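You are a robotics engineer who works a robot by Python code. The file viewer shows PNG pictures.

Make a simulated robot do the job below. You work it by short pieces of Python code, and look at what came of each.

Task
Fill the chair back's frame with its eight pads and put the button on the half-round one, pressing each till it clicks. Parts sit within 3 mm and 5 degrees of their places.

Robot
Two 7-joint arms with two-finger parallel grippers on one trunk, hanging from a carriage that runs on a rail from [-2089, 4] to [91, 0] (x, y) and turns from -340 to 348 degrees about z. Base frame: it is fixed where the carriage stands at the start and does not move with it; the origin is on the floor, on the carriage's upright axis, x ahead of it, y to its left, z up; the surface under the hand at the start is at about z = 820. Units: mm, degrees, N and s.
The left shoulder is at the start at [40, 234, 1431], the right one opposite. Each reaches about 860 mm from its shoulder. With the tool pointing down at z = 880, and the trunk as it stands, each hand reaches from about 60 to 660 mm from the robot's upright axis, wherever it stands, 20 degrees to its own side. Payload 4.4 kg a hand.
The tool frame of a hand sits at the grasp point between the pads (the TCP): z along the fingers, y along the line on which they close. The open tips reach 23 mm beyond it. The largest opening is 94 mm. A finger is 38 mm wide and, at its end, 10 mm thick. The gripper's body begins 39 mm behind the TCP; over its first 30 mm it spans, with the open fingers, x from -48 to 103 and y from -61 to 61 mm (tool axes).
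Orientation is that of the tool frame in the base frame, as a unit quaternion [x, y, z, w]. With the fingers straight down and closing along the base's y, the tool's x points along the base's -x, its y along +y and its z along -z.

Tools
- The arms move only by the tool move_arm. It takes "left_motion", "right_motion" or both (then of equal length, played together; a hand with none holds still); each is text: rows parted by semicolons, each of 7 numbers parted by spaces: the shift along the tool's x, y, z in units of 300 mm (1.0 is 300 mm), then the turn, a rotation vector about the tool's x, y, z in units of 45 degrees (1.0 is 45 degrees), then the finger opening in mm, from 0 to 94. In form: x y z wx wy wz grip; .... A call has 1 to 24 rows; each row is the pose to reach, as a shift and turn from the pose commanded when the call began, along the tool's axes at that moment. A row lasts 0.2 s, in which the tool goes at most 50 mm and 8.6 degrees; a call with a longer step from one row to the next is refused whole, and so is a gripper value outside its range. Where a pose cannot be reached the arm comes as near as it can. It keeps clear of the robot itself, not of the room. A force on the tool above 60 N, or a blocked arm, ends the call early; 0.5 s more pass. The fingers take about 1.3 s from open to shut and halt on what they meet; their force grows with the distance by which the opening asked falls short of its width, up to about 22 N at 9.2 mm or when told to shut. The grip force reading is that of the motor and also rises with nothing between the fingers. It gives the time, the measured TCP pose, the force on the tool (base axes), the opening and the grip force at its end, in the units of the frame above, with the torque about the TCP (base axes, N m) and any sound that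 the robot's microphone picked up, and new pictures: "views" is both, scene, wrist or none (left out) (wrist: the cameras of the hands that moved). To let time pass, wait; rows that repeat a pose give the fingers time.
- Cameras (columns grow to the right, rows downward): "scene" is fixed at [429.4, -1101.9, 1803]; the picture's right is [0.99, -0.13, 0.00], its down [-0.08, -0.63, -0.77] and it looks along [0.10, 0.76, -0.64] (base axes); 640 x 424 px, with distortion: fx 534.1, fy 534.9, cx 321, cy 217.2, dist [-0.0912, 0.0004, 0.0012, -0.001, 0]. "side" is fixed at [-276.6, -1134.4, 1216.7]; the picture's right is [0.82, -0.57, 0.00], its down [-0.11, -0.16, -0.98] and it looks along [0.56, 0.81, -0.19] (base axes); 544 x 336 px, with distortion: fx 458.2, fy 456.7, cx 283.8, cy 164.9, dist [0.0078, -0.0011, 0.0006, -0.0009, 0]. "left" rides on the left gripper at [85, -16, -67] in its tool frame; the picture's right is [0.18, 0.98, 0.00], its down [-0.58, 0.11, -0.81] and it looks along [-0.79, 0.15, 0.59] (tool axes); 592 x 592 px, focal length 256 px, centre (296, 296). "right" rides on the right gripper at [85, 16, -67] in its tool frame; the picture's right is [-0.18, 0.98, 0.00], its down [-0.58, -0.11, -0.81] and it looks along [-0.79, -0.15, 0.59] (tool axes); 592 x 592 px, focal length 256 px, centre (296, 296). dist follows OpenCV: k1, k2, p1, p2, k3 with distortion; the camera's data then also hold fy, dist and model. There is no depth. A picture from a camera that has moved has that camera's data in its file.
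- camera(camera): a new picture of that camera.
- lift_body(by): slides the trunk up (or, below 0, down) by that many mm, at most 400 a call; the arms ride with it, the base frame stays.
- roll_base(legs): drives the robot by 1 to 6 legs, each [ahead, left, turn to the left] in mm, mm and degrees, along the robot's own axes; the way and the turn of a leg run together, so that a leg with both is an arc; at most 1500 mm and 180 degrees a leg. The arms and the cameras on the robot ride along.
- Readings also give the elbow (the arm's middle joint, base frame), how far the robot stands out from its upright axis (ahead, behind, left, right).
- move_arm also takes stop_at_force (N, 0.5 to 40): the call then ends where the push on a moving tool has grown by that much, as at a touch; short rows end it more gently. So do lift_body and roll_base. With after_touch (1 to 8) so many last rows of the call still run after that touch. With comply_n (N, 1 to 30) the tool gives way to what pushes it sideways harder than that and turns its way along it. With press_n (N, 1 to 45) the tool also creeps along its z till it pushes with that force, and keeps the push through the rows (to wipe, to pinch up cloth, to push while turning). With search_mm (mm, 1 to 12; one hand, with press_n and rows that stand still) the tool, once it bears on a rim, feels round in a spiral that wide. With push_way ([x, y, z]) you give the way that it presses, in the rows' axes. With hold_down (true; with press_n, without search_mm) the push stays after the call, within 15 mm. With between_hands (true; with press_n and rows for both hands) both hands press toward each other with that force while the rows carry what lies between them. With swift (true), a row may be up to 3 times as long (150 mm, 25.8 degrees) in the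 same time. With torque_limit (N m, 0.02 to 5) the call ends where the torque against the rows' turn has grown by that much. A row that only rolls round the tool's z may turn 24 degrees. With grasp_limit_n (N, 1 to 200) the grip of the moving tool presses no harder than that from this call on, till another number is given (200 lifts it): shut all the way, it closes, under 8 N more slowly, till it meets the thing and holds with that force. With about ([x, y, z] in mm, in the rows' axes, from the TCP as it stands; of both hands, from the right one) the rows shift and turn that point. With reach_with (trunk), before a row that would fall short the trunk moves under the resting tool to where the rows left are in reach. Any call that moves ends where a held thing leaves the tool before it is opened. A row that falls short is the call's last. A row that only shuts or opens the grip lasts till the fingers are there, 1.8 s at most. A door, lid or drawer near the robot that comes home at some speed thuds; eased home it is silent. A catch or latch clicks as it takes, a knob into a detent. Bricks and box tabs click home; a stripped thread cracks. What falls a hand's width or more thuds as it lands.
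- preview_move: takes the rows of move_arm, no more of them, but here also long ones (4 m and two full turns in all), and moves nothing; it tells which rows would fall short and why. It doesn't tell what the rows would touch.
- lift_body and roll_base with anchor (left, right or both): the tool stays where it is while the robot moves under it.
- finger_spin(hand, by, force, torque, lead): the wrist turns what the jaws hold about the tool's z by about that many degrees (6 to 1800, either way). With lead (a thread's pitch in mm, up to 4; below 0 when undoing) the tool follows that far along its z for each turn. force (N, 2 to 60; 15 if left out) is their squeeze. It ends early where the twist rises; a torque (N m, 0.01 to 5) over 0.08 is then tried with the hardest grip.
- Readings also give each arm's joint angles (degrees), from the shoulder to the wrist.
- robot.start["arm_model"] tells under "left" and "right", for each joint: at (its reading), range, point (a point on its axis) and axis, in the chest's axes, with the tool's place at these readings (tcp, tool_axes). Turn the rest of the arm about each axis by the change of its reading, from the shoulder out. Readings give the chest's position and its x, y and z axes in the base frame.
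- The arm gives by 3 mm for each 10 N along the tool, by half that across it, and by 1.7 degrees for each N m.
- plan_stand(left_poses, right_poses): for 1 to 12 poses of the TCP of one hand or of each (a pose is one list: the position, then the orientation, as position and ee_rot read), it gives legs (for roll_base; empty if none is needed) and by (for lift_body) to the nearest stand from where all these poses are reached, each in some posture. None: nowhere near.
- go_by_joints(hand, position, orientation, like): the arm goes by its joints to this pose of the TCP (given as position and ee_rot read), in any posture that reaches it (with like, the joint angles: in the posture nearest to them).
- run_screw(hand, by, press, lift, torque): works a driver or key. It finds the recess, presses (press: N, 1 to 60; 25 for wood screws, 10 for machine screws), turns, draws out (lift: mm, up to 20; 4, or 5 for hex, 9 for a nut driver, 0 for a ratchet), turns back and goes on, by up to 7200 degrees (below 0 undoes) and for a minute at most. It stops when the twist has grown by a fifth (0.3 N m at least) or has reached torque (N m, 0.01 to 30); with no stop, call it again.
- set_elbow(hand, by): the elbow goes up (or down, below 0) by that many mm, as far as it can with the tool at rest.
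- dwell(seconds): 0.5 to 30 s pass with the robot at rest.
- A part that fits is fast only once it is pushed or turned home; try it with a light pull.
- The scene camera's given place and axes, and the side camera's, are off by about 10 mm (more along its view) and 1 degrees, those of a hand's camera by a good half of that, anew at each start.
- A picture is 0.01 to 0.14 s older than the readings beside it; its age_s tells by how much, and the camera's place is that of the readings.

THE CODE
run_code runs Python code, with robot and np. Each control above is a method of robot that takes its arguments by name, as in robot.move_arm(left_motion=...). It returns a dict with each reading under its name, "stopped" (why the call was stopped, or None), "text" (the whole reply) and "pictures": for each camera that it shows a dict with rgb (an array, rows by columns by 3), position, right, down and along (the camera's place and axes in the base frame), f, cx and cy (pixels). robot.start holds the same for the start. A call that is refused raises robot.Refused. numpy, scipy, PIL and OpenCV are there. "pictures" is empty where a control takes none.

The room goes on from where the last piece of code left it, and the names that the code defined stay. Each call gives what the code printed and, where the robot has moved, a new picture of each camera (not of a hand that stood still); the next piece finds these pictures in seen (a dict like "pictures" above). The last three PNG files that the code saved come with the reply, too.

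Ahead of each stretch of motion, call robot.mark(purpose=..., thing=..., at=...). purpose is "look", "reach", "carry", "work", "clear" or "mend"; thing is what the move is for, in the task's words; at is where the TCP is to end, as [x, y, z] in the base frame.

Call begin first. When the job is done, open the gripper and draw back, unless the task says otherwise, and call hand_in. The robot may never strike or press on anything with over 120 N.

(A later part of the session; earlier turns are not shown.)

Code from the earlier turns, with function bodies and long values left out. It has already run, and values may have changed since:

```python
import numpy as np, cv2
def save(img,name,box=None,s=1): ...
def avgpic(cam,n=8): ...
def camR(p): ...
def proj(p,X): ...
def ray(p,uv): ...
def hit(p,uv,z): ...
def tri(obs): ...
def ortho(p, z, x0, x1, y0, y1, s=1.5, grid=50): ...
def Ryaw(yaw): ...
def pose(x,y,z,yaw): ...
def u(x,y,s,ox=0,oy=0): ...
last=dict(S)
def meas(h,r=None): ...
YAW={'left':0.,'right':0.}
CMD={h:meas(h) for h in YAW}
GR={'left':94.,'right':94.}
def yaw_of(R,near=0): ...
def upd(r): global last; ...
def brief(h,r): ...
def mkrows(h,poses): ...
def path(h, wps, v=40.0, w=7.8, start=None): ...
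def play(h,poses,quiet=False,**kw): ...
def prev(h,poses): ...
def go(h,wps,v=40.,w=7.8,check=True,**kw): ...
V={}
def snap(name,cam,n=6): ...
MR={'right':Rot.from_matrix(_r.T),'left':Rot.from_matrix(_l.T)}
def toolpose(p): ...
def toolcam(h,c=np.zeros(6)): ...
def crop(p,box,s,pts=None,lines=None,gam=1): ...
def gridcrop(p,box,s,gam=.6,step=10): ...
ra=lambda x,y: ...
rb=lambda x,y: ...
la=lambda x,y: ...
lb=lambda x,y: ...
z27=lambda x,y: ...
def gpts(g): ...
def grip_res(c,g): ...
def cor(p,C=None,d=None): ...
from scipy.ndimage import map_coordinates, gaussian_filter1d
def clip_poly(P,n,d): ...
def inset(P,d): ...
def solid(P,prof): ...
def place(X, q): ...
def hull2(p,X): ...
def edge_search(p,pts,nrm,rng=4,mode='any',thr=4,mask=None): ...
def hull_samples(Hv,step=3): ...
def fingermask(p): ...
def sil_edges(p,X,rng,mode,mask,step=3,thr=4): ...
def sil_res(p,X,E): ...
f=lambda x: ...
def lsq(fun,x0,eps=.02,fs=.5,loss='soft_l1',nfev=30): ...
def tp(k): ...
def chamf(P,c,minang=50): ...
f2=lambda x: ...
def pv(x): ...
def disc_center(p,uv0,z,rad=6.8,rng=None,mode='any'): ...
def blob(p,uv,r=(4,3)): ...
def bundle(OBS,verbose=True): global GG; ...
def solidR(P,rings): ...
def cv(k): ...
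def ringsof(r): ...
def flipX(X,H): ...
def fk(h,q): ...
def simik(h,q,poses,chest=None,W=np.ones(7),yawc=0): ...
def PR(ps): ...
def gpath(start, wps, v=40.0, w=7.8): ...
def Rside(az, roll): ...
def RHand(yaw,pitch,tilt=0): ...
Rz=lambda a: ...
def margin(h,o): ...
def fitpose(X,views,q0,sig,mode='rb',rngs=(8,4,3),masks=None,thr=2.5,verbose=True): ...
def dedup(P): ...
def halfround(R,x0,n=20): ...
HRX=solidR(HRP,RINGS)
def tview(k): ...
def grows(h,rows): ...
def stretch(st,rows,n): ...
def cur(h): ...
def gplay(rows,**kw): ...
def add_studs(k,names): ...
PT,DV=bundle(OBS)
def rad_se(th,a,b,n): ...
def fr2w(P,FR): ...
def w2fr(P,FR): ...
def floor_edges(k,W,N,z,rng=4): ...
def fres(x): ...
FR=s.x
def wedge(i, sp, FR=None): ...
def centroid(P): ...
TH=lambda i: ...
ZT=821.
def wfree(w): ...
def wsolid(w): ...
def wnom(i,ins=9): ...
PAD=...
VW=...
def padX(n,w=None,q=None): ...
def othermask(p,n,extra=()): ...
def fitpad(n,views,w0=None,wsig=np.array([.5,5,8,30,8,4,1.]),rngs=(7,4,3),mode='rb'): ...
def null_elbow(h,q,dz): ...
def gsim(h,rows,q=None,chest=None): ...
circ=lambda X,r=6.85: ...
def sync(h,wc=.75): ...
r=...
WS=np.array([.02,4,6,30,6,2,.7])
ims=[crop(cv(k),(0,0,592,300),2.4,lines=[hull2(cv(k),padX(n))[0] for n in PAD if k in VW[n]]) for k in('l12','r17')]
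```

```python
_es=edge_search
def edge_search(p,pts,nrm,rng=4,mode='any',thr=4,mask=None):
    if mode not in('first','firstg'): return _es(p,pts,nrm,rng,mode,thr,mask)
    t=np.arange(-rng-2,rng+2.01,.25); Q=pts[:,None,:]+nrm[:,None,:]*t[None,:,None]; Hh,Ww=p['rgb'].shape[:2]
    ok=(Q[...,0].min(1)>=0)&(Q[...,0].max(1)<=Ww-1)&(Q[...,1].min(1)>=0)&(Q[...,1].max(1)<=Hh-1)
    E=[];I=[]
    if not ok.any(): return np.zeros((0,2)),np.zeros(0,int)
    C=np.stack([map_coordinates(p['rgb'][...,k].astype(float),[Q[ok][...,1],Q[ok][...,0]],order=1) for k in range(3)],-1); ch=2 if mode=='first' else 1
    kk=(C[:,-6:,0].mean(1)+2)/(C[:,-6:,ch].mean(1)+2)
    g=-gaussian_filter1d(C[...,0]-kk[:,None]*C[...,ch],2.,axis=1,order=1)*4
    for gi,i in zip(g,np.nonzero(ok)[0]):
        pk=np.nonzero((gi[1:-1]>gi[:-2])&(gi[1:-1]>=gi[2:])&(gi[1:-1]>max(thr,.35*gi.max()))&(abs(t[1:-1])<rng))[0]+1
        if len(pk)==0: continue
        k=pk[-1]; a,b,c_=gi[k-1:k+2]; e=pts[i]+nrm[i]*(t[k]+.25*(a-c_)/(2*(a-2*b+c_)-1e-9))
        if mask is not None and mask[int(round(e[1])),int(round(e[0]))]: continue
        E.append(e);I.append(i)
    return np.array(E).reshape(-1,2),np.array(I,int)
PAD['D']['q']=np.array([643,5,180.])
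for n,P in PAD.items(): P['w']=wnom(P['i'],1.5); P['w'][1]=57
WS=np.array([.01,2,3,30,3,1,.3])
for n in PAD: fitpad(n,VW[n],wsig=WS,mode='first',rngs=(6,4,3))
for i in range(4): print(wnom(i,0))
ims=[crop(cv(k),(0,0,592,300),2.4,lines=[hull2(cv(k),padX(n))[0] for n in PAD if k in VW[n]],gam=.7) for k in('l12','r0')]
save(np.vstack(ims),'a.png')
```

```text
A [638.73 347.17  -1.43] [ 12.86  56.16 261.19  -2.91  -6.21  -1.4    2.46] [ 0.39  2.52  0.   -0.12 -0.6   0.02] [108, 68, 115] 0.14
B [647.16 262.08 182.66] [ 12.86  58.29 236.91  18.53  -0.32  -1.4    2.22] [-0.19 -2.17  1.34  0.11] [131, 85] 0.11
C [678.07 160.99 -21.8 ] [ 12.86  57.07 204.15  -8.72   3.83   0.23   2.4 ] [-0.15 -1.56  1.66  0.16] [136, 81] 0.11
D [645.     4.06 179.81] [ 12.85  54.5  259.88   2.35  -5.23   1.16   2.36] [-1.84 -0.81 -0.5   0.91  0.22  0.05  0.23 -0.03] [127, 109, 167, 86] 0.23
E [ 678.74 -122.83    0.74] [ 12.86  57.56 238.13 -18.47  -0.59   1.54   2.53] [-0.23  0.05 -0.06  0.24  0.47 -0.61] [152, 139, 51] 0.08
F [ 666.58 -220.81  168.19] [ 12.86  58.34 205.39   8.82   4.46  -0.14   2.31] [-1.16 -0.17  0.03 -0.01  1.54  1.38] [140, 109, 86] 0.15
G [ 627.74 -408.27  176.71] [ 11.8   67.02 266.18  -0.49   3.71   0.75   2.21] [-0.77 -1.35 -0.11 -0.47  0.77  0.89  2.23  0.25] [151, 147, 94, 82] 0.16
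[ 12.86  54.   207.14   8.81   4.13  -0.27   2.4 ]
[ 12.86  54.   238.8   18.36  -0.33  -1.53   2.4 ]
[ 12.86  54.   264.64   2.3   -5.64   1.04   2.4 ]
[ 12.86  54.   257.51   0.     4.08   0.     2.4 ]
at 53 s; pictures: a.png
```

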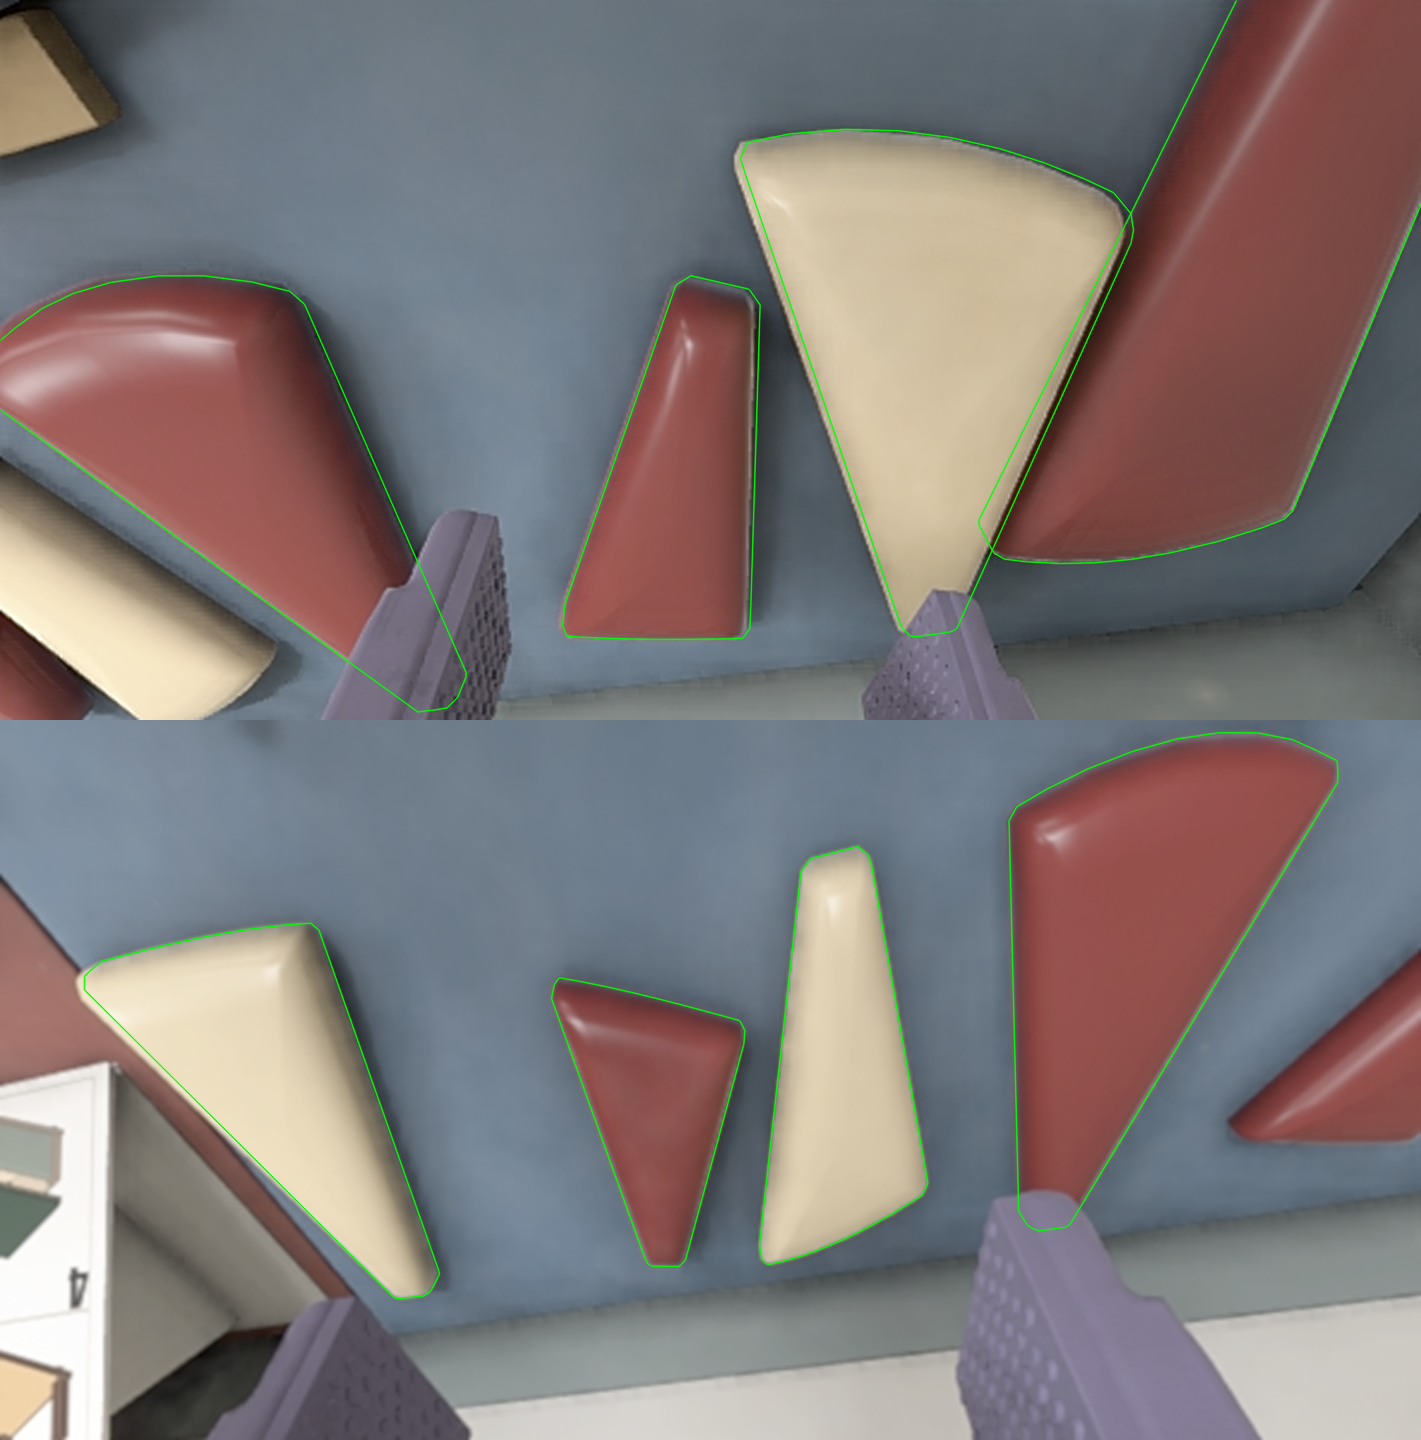

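```python
R0S={0:204.8,1:237.4,2:261.8,3:256.5}
for n,P in PAD.items():
    i=P['i']; w=wnom(i,0); w[1]=57.5; w[2]=R0S[min(i,6-i)]; P['w']=w; P['X']=wsolid(w); P['poly']=wfree(w)
    pl=P['poly']; e=pl[abs(pl[:,0]-pl[:,0].min())<.01]; P['yax']=e[:,1].mean(); P['rc']=57.5-pl[:,0].min()
PAD['G']['q']=np.array([626.6,-409.6,177.7])
def lsq2(data,prior,x0,loss='cauchy',fs=.5):
    rho=(lambda r:np.sign(r)*fs*np.sqrt(np.log1p((r/fs)**2))) if loss=='cauchy' else (lambda r:np.sign(r)*fs*np.sqrt(2*(np.sqrt(1+(r/fs)**2)-1)))
    return lsq(lambda x:np.r_[rho(data(x)),prior(x)],x0,loss='linear')
def fitpose(X,views,q0,sig,mode='rb',rngs=(8,4,3),masks=None,thr=2.5,verbose=True):
    q0=np.array(q0,float); q=q0.copy(); sig=np.array(sig,float); masks=masks or [fingermask(p) for p in views]
    for rng in rngs:
        Es=[sil_edges(p,place(X,q),rng if p['cam'] in MR else min(rng,3),mode,m,thr=thr) for p,m in zip(views,masks)]
        dat=lambda q:np.concatenate([sil_res(p,place(X,q),E) for p,E in zip(views,Es)])
        q=lsq2(dat,lambda q:(q-q0)/sig,q,'soft' if rng>3 else 'cauchy').x
    if verbose: print('fit',q,'n',[len(E) for E in Es],'med',np.median(abs(dat(q))).round(2))
    return q,Es
def locate(n,k,mode='rb',z=ZT,zs=.5):
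    P=PAD[n]; p=cv(k); q,_=fitpose(P['X'],[p],[*P['q'][:2],z,P['q'][2],0,0],[5,5,zs,3,.05,.05],mode=mode,masks=[othermask(p,n)],rngs=(6,4,3)); P['q']=q[[0,1,3]]; return q
def gripxy(n,back=18.):
    P=PAD[n]; return P['q'][:2]+Rz(P['q'][2]).apply([-back,P['yax'],0])[:2]
def clearance(xy,yaw,w):
    pts=np.array([[x,s_*y] for x in np.linspace(-19,19,9) for y in(w/2,w/2+10.5) for s_ in(-1,1)]); pts=Rz(yaw).apply(np.c_[pts,0*pts[:,0]])[:,:2]+xy; out={}
    for n,P in PAD.items():
        pl=(Rz(P['q'][2]).apply(np.c_[P['poly'],0*P['poly'][:,0]])[:,:2]+P['q'][:2]).astype(np.float32)
        dd=min(-cv2.pointPolygonTest(pl,(float(a),float(b)),True) for a,b in pts)
        if dd<30: out[n]=round(dd,1)
    return out
for n,P in PAD.items():
    wd=2*P['rc']*np.tan(np.pi/14); print(n,round(P['rc'],1),round(wd,1),gripxy(n),clearance(gripxy(n),P['q'][2],min(94,wd+12)))
snap('l17','left'); tp('l17'); print(sync('left',1.))
locate('C','l17','first'); g=gripxy('C'); yw=PAD['C']['q'][2]; print(g,yw)
robot.mark(purpose='reach',thing='small red pad, left',at=[*g,846.5])
r=go('left',[(*(g-[3,-1]),895,yw,79),(*g,846.5,yw,79)],v=28)
snap('l18','left'); tp('l18')
def inhand(n,k,q0=None,sig=(4,3,1,3,1,1),mode='first',extra=None,rngs=(8,4,3),thr=2.5):
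    P=PAD[n]; p=tview(k); m=othermask(cv(k),n) if extra is None else extra
    q,Es=fitpose(P['X'],[p],P['qh'] if q0 is None else q0,sig,mode=mode,masks=[m],rngs=rngs,thr=thr); P['qh']=q
    return crop(p,(0,0,592,420),2,lines=[hull2(p,place(P['X'],q))[0]],pts=Es[0],gam=.7)
save(inhand('C','l18',[18,-PAD['C']['yax'],-26.5,0,0,0],(4,3,1,3,.1,.1)),'a.png')
```

```text
A 178.8 81.6 [620.75 347.91] {'A': 5.6, 'B': -17.9}
B 165.1 75.4 [665.  265.9] {'A': -24.6, 'B': 5.6, 'C': 11.0}
C 144.9 66.1 [661.9  169.03] {'B': 8.8, 'C': 5.6}
D 178.8 81.6 [663.    4.3] {'D': 5.6, 'E': 27.4}
E 165.1 75.4 [ 660.7  -120.07] {'D': 28.1, 'E': 5.6, 'F': -1.7}
F 144.9 66.1 [ 684.49 -223.07] {'E': 13.3, 'F': 5.6}
G 177.5 81.0 [ 644.59 -410.32] {'G': 5.6}
l17 cam-derived [616.68 189.2  975.5 ] -22.18 [0.03 0.14] cmd [615. 190. 975.]
[616.68 189.2  974.4 ]
fit [680.05 159.9  821.03 -21.87  -0.    -0.  ] n [135] med 0.12
[663.89 167.95] -21.86882837249506
t=55.3 left p=[664.  167.3 847.7] yaw=-21.68 tilt=[-0.23  0.04] F=[0.2, -0.3, -0.1] T=[-0.01, 0.01, -0.02] w=78.2 gf=0.0
   j=[26.1, 10.2, -16.2, 53.4, 16.4, -77.3, -5.0] elbow=[364.6, 247.4, 1114.2] out=[607.0, 94.0, 358.0, 409.0] chest=[86.4, -0.6, 1432.3] stopped=None {"left joints allow a turn about the tool's z of": [190.0, -210.0]}
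l18 cam-derived [663.54 167.8  848.92] -21.57 [-0.25  0.06] cmd [663.89 167.95 846.5 ]
fit [ 17.8   -0.66 -28.68  -0.07   0.01  -0.02] n [181] med 0.13
at 55 s; pictures: scene, left, side, a.png
```

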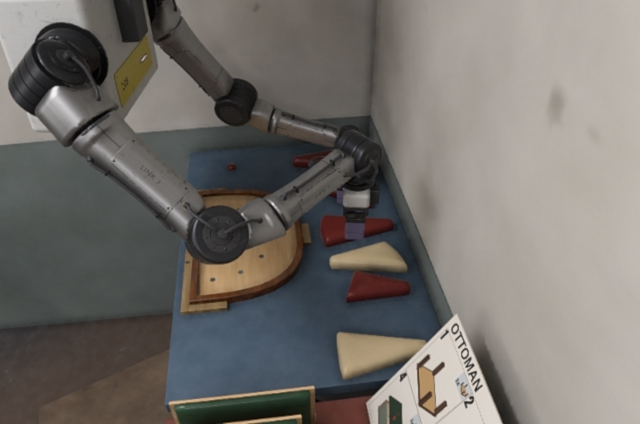

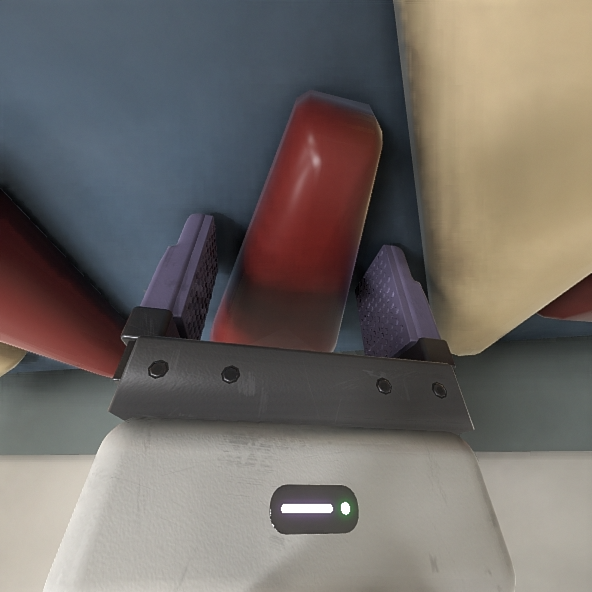

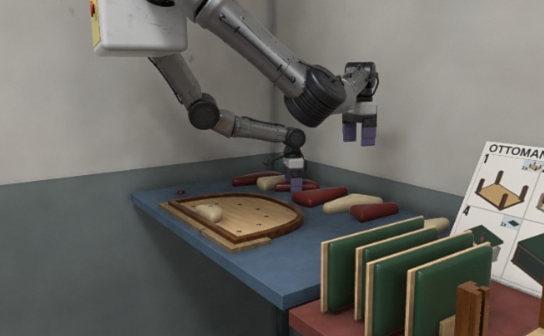

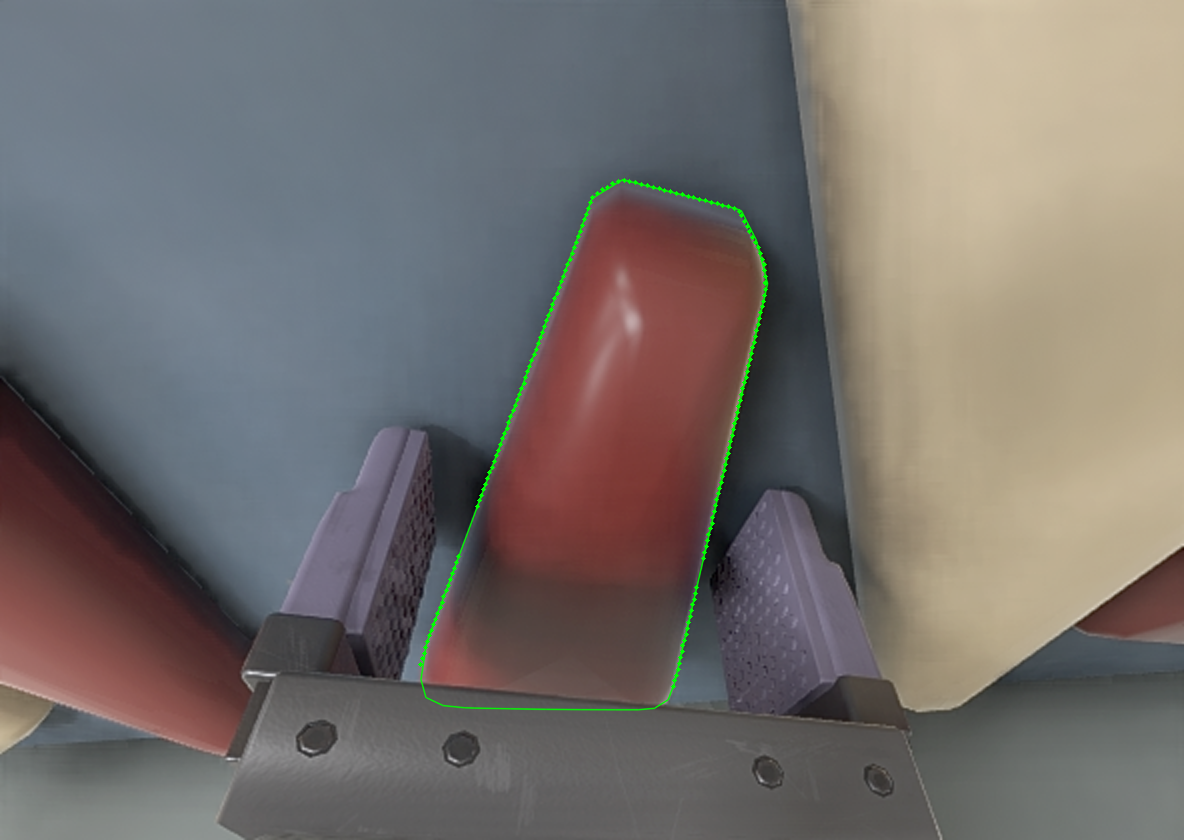

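```python
g2=g+Rz(yw).apply([0,.6,0])[:2]
r=play('left',[(*g2,845,yw,75),(*g2,845,yw,0),(*g2,845,yw,0)])
snap('l19','left'); inhand('C','l19')
robot.mark(purpose='carry',thing='small red pad, left',at=[268,131,867])
r=go('left',[(*g2,858,yw,0)],v=8)
snap('l20','left'); save(inhand('C','l20'),'a.png')
```

```text
t=56.5 left p=[664.2 168.5 846.8] yaw=-21.68 tilt=[-0.23  0.04] F=[-1.2, -0.6, 3.9] T=[0.01, 0.0, -0.01] w=64.1 gf=21.4
   j=[26.2, 10.2, -16.2, 52.8, 16.5, -76.8, -5.2] elbow=[366.1, 247.8, 1111.6] out=[607.0, 94.0, 358.0, 409.0] chest=[86.5, -0.5, 1432.3] stopped=None {'left_mean force': [-0.87, -0.13, 3.38], 'right_mean force': [0.09, -0.18, -0.04], "left joints allow a turn about the tool's z of": [190.0, -210.0]}
fit [ 17.88  -0.95 -27.99   0.04  -0.24   0.3 ] n [140] med 0.15
t=57.6 left p=[663.4 168.8 860.4] yaw=-21.68 tilt=[-0.23  0.04] F=[-0.1, 0.3, -0.5] T=[0.0, 0.0, 0.0] w=64.1 gf=22.2
   j=[25.5, 10.8, -16.1, 56.3, 16.6, -79.5, -4.6] elbow=[359.1, 252.8, 1111.7] out=[607.0, 94.0, 362.0, 409.0] chest=[86.5, -0.6, 1432.3] stopped=None {"left joints allow a turn about the tool's z of": [190.0, -210.0]}
fit [ 17.94  -0.97 -27.92   0.05  -0.56   0.14] n [137] med 0.13
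at 58 s; pictures: scene, left, side, a.png
```

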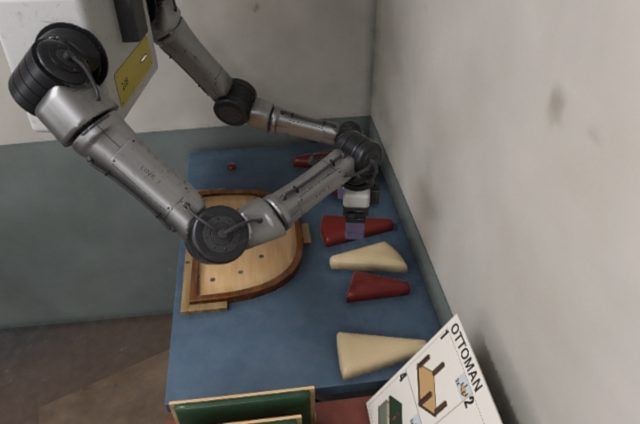

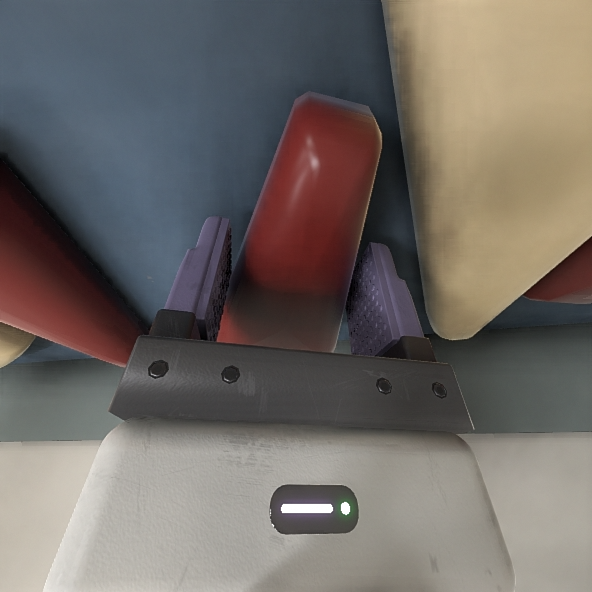

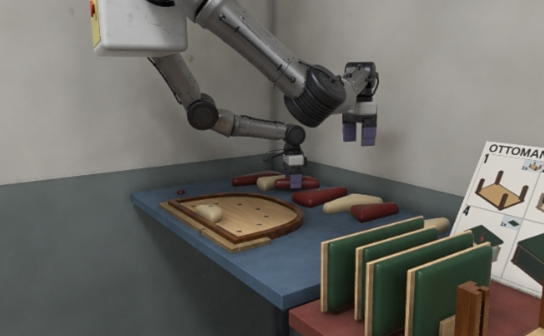

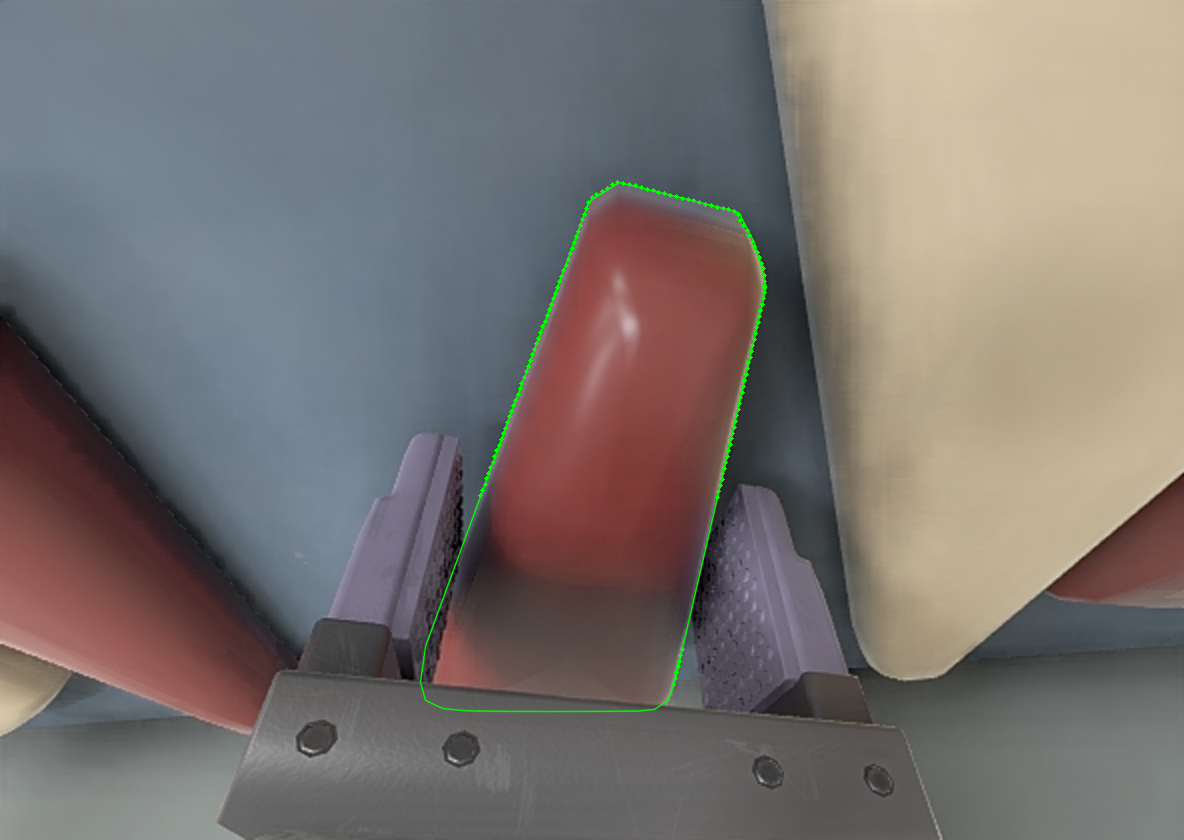

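```python
O=np.array([237.2,4.5]); FY=-.14
def slotq(n,dl=1.0):
    P=PAD[n]; a=TH(P['i'])+FY; return np.r_[O+Rz(a).apply([dl+P['rc'],-P['yax'],0])[:2],a]
def tcp_for(n,qt,near):
    qh=PAD[n]['qh']; yaw=qt[2]-qh[3]; yaw=near+(yaw-near+180)%360-180
    return qt[:2]-Rz(yaw).apply([qh[0],qh[1],0])[:2],yaw
def sgo(h,wps,v=36.,w=7.8,ymax=402,**kw):
    ps=path(h,wps,v,w); o=gsim(h,PR(ps))
    if (h=='left' and o[:,8].max()>ymax) or o[:,10].max()>1: print('NOT MOVED'); return None
    return go(h,wps,v,w,**kw)
xy,yw=tcp_for('C',slotq('C'),77); print(slotq('C'),xy,yw)
robot.mark(purpose='carry',thing='small red pad, left',at=[*xy,867])
r=sgo('left',[(655,167,905,-20,0),(400,138,915,52,0),(xy[0]+1,xy[1]+1,900,yw,0)],v=32,w=7)
if r:
    snap('l21','left'); tp('l21')
```

```text
[271.44 146.35  77.  ] [266.44 129.08] 76.95302642169088
left 18 end [ -39.  -18.   -1.  122.  -14.  -82.   78.  -51.  145. 1136.    0.    0.] margin [ 27.   5. 131.  22. 147.  16.  94.] elbow y 145.0 266.0 min z 1057.0 err 0.0
t=61.7 left p=[267.  130.4 901.6] yaw=76.93 tilt=[0.09 0.07] F=[0.3, 0.0, -0.8] T=[-0.01, 0.0, 0.01] w=64.1 gf=22.3
   j=[-38.6, -7.9, -8.0, 122.8, -11.3, -84.9, 89.1] elbow=[-43.5, 204.2, 1120.4] out=[607.0, 232.0, 299.0, 409.0] chest=[86.6, -0.5, 1432.2] stopped=None {"left joints allow a turn about the tool's z of": [360.0, 0.0]}
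l21 cam-derived [266.93 129.64 902.46] 76.73 [0.17 0.03] cmd [267.44 130.08 900.  ]
at 62 s; pictures: scene, left, side
```

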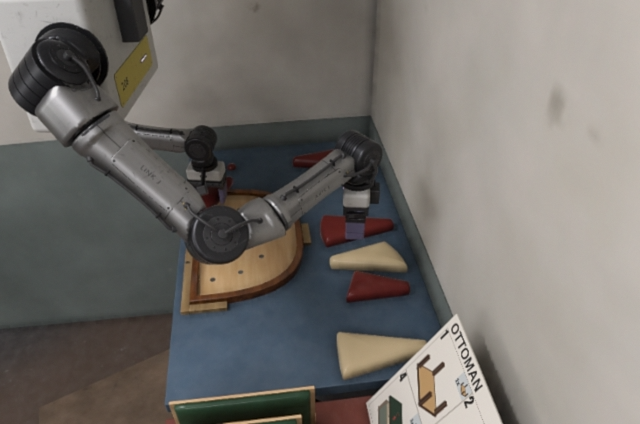

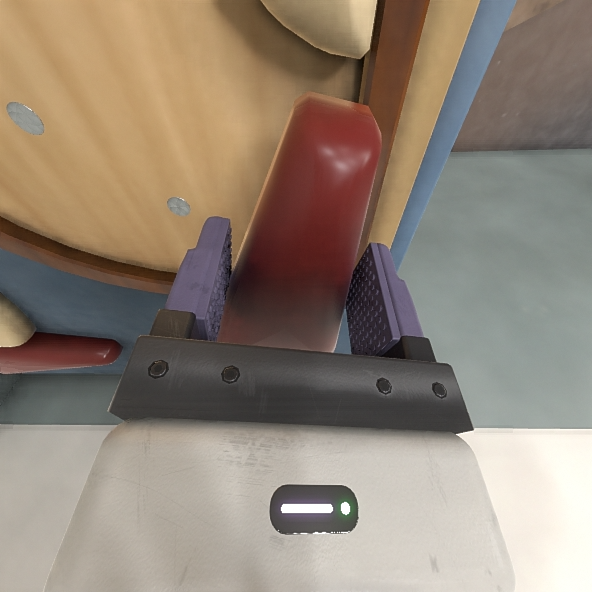

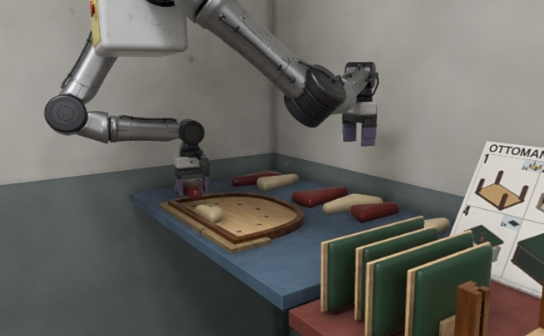

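```python
ZF=832.6
def framepts(z=ZF):
    th=np.radians(np.linspace(-90,90,61)); P=np.c_[np.cos(th),np.sin(th)]*rad_se(th,*FR[3:])[:,None]
    P=np.vstack([P,np.c_[np.zeros(40),np.linspace(FR[3],-FR[3],40)]]); return np.c_[fr2w(P,FR),np.full(len(P),z)]
def safeproj(p,X):
    X=X[(X-p['position'])@p['along']>15]; return np.clip(proj(p,X),-1500,1500)
HQ=np.array([237.3,4.5,ZF,-.14])
DONE=[]
def overlay(k,n=None,box=(0,0,592,420),s=2.4):
    p=cv(k); L=[safeproj(p,framepts())]+[safeproj(p,circ(PT[f's{i}'])) for i in range(7)]
    for X in [place(HRX,HQ)]+[padX(m) for m in DONE]:
        if (((X-p['position'])@p['along'])>3).sum()>10: L.append(np.clip(hull2(p,X)[0],-1500,1500))
    if n:
        qt=slotq(n); L.append(safeproj(p,place(np.c_[PAD[n]['poly'],0*PAD[n]['poly'][:,0]],[*qt[:2],ZF,qt[2]])))
    return crop(p,box,s,lines=[l for l in L if len(l)>2],gam=.75)
add_studs('l21',['s4','s5'])
save(overlay('l21','C'),'a.png')
inhand('C','l21',mode='any',extra=fingermask(V['l21']),rngs=(3,3))
q,_=fitpose(HRX,[cv('l21')],[*HQ,0,0],[3,3,.3,.2,.01,.01],mode='any',rngs=(6,3,3),thr=1.5)
q,_=fitpose(HRX,[cv('r16')],[*HQ,0,0],[3,3,.5,2,.01,.01],mode='any',rngs=(6,3,3),thr=1.5)
def rimcheck(k,t0,t1):
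    th=np.radians(np.arange(t0,t1,.5)); P=np.c_[np.cos(th),np.sin(th)]*rad_se(th,*FR[3:])[:,None]; T=np.gradient(P,axis=0); N=np.c_[T[:,1],-T[:,0]]; N/=np.linalg.norm(N,axis=1,keepdims=True)
    P=w2fr(floor_edges(k,fr2w(P,FR),N,ZF,4),FR); th=np.arctan2(P[:,1],P[:,0]); e=np.linalg.norm(P,axis=1)-rad_se(th,*FR[3:]); th=np.degrees(th)
    print(k,'rim',[(b,round(float(np.median(e[abs(th-b)<4])),1)) for b in range(-88,89,8) if (abs(th-b)<4).sum()>3])
rimcheck('l21',20,70)
```

```text
l21 s4 7.1 [ 0.29 -1.27  0.  ]
l21 s5 6.96 [ 0.22 -1.6   0.  ]
fit [ 18.01  -0.88 -28.06   0.17  -0.76   0.09] n [123] med 0.23
fit [237.91   3.57 832.58  -0.16   0.     0.  ] n [59] med 0.22
fit [236.94   4.85 832.86  -0.83  -0.    -0.  ] n [173] med 0.33
l21 rim [(32, -0.8), (40, -1.5), (48, -2.2)]
at 62 s; pictures: a.png
```

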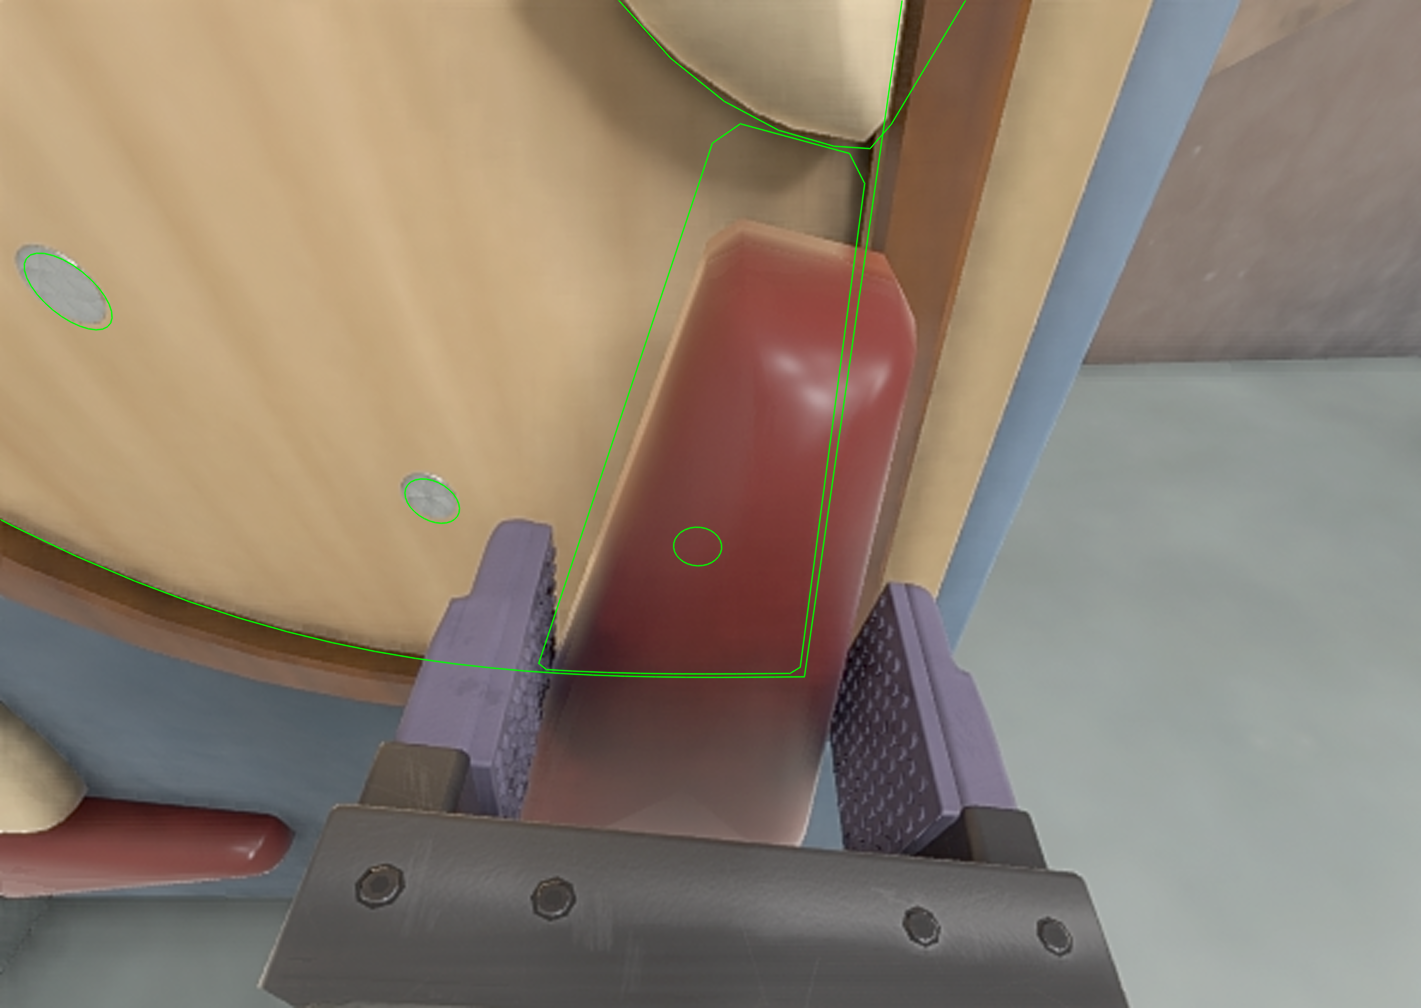

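```python
def descend(h,xy,yw,z0,z1,F=3,step=1.5,g=0):
    zs=np.arange(z0-step,z1,-step); r=play(h,[(*xy,z,yw,g) for z in zs],stop_at_force=F)
    if r['stopped']:
        zz=sync(h)[2]; CMD[h]=(np.array([*xy,zz-.3*max(0,last[h+'_wrist_force'][2])]),Ryaw(yw)); YAW[h]=yw
    return r
xy=np.array([267.2,127.8]); yw=77.0
r=go('left',[(*xy,880,yw,0)],v=14)
r=descend('left',xy,yw,880,860,step=2)
snap('l22','left'); tp('l22'); save(overlay('l22','C'),'a.png')
```

```text
t=62.7 left p=[266.6 127.9 881.3] yaw=76.93 tilt=[0.09 0.07] F=[-0.3, 0.4, -0.3] T=[-0.02, -0.02, 0.02] w=64.1 gf=22.4
   j=[-37.8, -8.0, -7.6, 118.8, -11.2, -81.7, 89.5] elbow=[-40.3, 204.7, 1121.3] out=[607.0, 228.0, 299.0, 409.0] chest=[86.5, -0.6, 1432.2] stopped=None {"left joints allow a turn about the tool's z of": [360.0, 0.0]}
t=65.0 left p=[266.6 128.  866.6] yaw=76.93 tilt=[0.02 0.16] F=[-0.4, 0.1, 0.9] T=[-0.02, 0.03, 0.0] w=64.1 gf=22.2
   j=[-37.2, -8.0, -7.1, 116.1, -11.0, -79.6, 89.6] elbow=[-40.5, 200.8, 1117.0] out=[607.0, 224.0, 299.0, 409.0] chest=[86.5, -0.6, 1432.1] stopped=stopped in row 9 (left hand): the force on the tool changed by as much as was asked; the commanded pose now lies on the row's line, as far along as the tool got {"left joints allow a turn about the tool's z of": [360.0, 0.0], 'stopped in row 9 (left hand)': "the force on the tool changed by as much as was asked; the commanded pose now lies on the row's line, as far along as the tool got"}
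l22 cam-derived [266.32 127.39 866.9 ] 76.81 [0.   0.07] cmd [267.2  127.8  865.73]
at 65 s; pictures: scene, left, side, a.png
```

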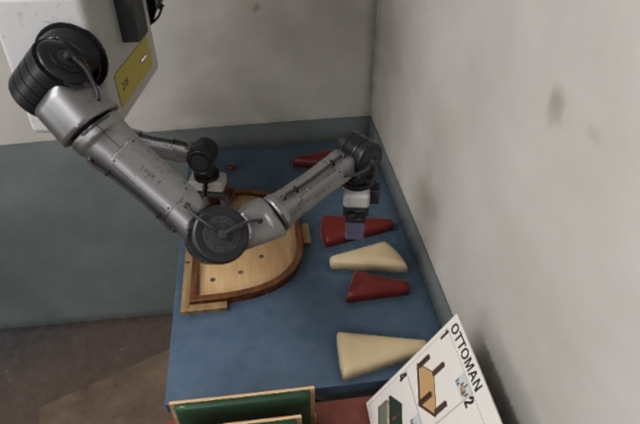

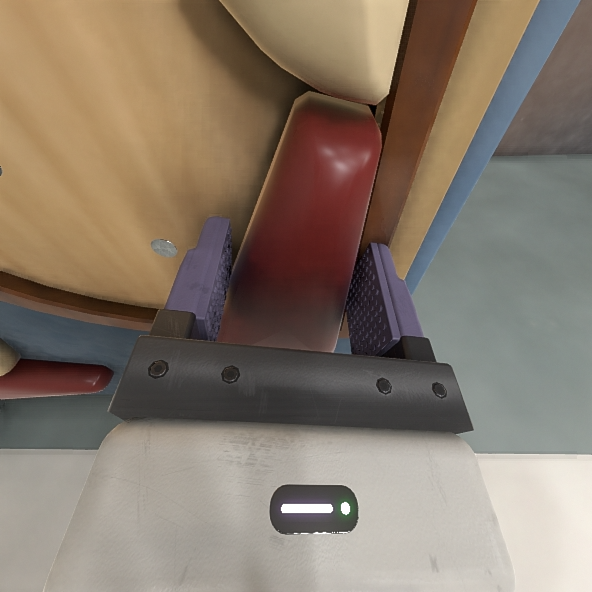

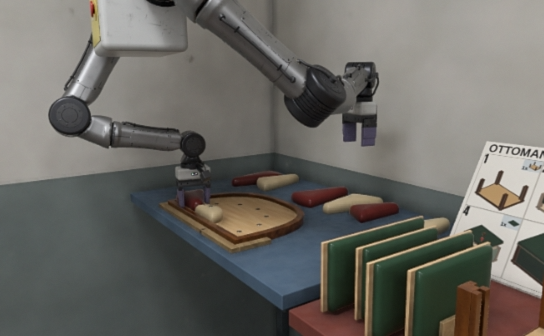

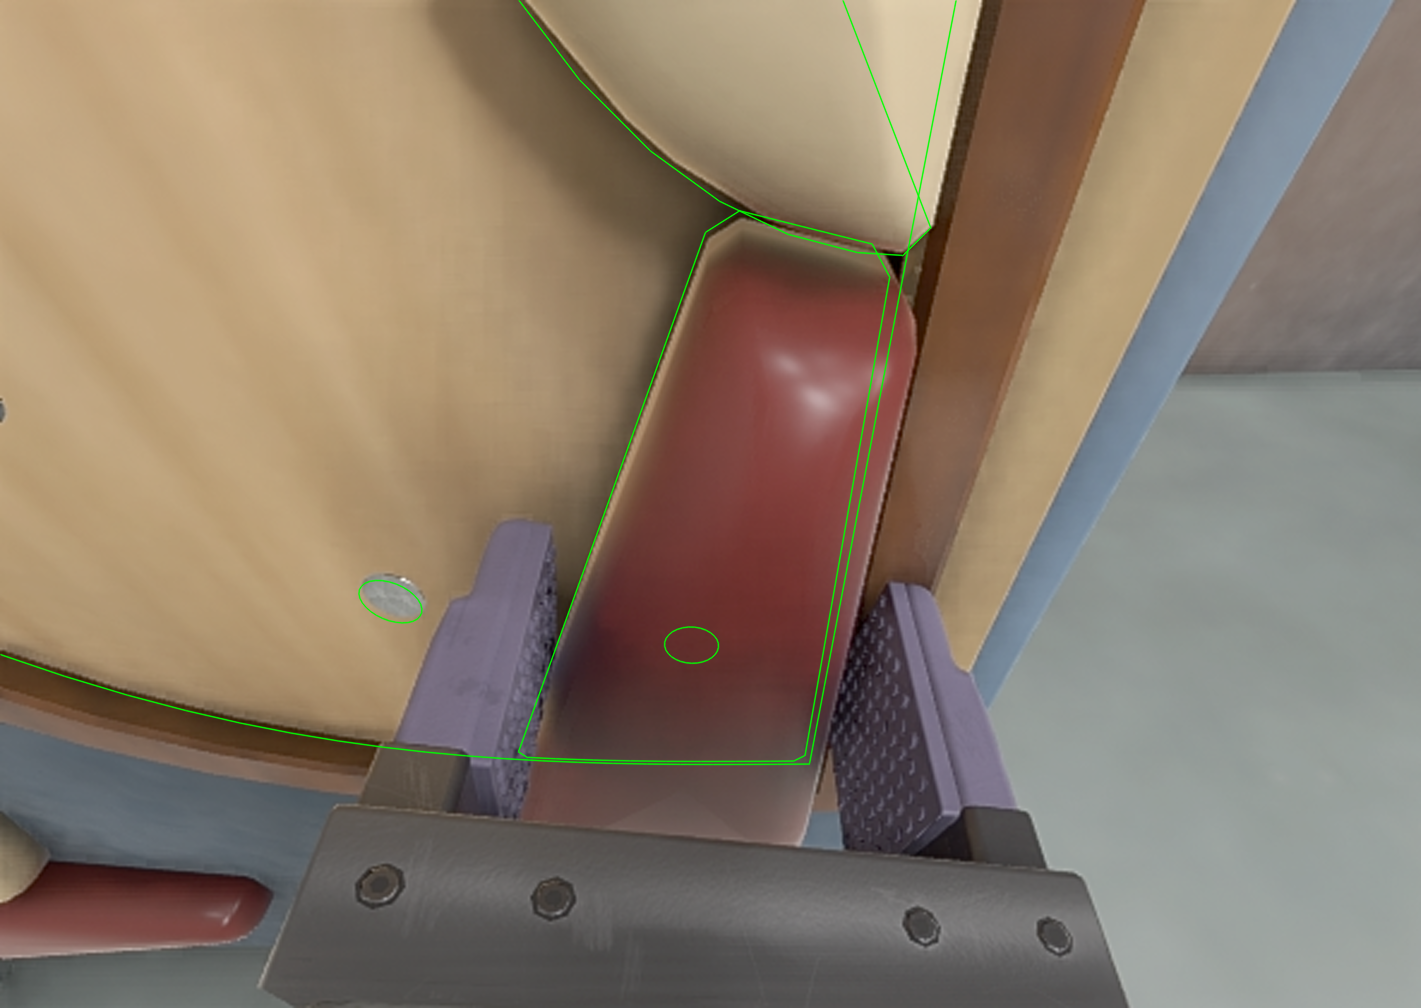

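```python
def release(h,w,dz=.7,rows=3):
    p=CMD[h][0]; return play(h,[(p[0],p[1],p[2]+dz,YAW[h],w)]*rows,quiet=True)
def seated(n,k,mode='any',z=ZF+2.5,zs=2,thr=2):
    P=PAD[n]; p=cv(k); qt=slotq(n,.4); m=fingermask(p)
    q,Es=fitpose(P['X'],[p],[*qt[:2],z,qt[2],0,0],[4,4,zs,3,1,1],mode=mode,masks=[m],rngs=(6,3,3),thr=thr)
    print('   off slot (along, across, z, yaw):',Rz(-qt[2]).apply([*(q[:2]-qt[:2]),0])[:2],round(q[2]-ZF,1),round(q[3]-qt[2],2))
    return crop(p,(0,0,592,420),2,lines=[hull2(p,place(P['X'],q))[0]],gam=.75)
def press(h,xy,w=10,F=20,z=894.):
    p=CMD[h][0]; yw=YAW[h]; a=np.array([0,.2,.55,.85,1])[:,None]; T=p[:2]+(np.array(xy)-p[:2])*a
    play(h,[(*t,zz,yw,w) for t,zz in zip(T,[p[2],p[2],p[2],(p[2]+z)/2,z])],quiet=True)
    r=play(h,[(*xy,z,yw,w)]*6,press_n=F)
    zz=sync(h)[2]; CMD[h]=(np.array([*xy,zz]),Ryaw(yw)); YAW[h]=yw
    return r
r=release('left',72); print(r.get('heard'))
robot.mark(purpose='work',thing='small red pad, left',at=[271.5,146,889])
r=go('left',[(*xy,897,yw,70)],v=20)
snap('l23','left'); save(seated('C','l23'),'a.png')
```

```text
None
t=67.4 left p=[266.7 127.8 898.4] yaw=76.93 tilt=[0.09 0.07] F=[1.1, -1.2, 0.3] T=[-0.02, 0.0, 0.0] w=69.3 gf=0.0
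   j=[-38.6, -8.7, -7.7, 122.1, -11.7, -84.1, 88.5] elbow=[-50.6, 199.3, 1122.0] out=[607.0, 231.0, 300.0, 409.0] chest=[86.4, -0.6, 1432.2] stopped=None {"left joints allow a turn about the tool's z of": [360.0, 0.0]}
fit [270.51 146.44 833.16  76.71   0.36  -1.85] n [206] med 0.13
   off slot (along, across, z, yaw): [0.49 0.93] 0.6 -0.3
at 67 s; pictures: scene, left, side, a.png
```

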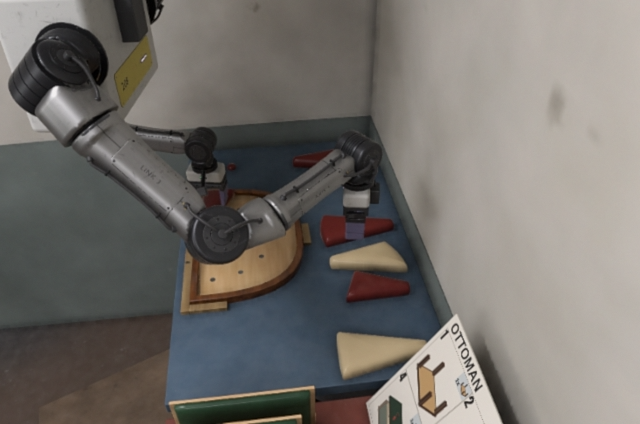

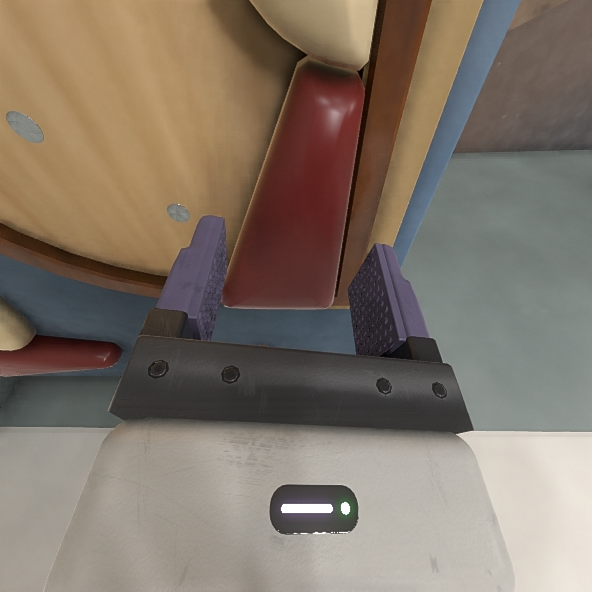

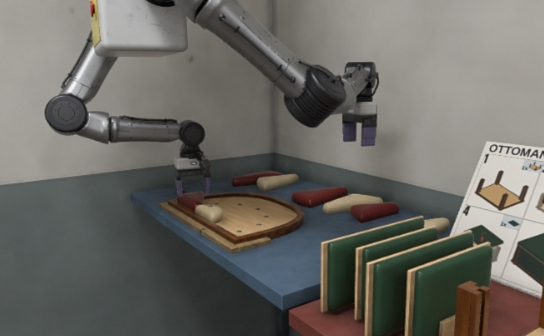

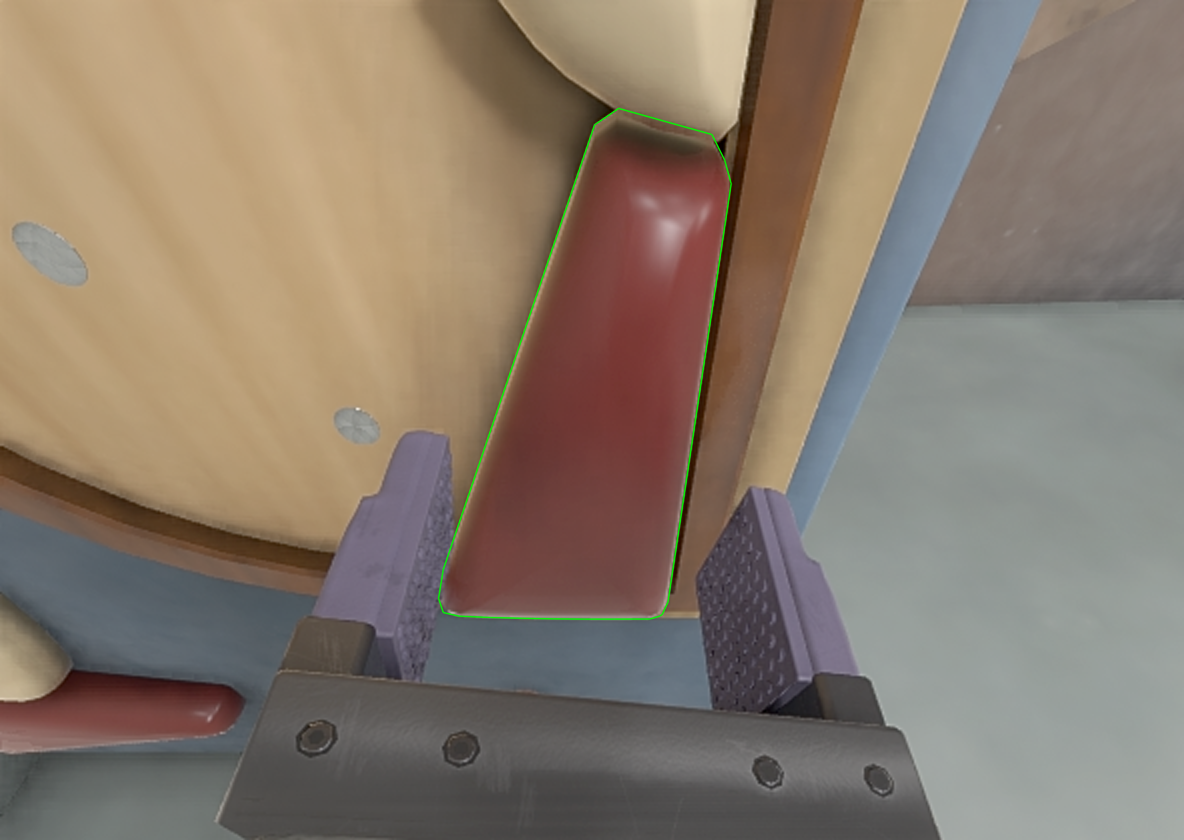

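```python
def pull(h,xy,wopen,zg,F0=20):
    # from the press: open, grip the sides again, and pull up by 1.6 mm
    p=CMD[h][0]; yw=YAW[h]; CMD[h]=(p-[0,0,.3*last[h+'_wrist_force'][2]],CMD[h][1]); a=np.array([0,.2,.55,.85,1])[:,None]; T=p[:2]+(np.array(xy)-p[:2])*a
    rows=[(*T[0],890.5,yw,GR[h])]+[(*t,892,yw,wopen) for t in T[1:]]+[(*xy,891,yw,wopen)]
    rows+=list(path(h,[(*xy,zg,yw,wopen)],v=15,start=rows[-1]))+[(*xy,zg,yw,0)]
    r=play(h,rows,quiet=True); print('grip',last[h+'_grip_width'],last[h+'_position'],last[h+'_wrist_force'],r['stopped'])
    r=play(h,[(*xy,zg+.9,yw,0)]+[(*xy,zg+1.7,yw,0)]*3,quiet=True); print('pull',last[h+'_position'],r.get(h+'_mean force'),r.get('heard'),r['stopped'])
    return r
r=press('left',(272,146))
if r.get('heard'): r=pull('left',xy,76,868.5)
```

```text
t=71.1 left p=[272.1 145.6 888.9] yaw=76.93 tilt=[0.13 0.39] F=[-3.4, -0.4, 20.3] T=[0.2, 0.11, 0.01] w=10.3 gf=0.1
   j=[-37.9, -7.5, -5.2, 120.6, -9.5, -83.0, 87.5] elbow=[-43.8, 206.2, 1119.0] out=[607.0, 228.0, 299.0, 409.0] chest=[86.4, -0.4, 1432.2] stopped=None {'left_mean force': [-2.56, -0.41, 14.17], 'right_mean force': [0.17, 0.24, 0.11], "left joints allow a turn about the tool's z of": [360.0, 0.0], 'heard': 'snap'}
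grip 64.5 [266.2, 128.8, 867.8] [-3.1, 0.0, 0.2] None
pull [266.5, 129.0, 867.9] [-1.22, 1.22, -5.86] None None
at 75 s; pictures: scene, left, side
```

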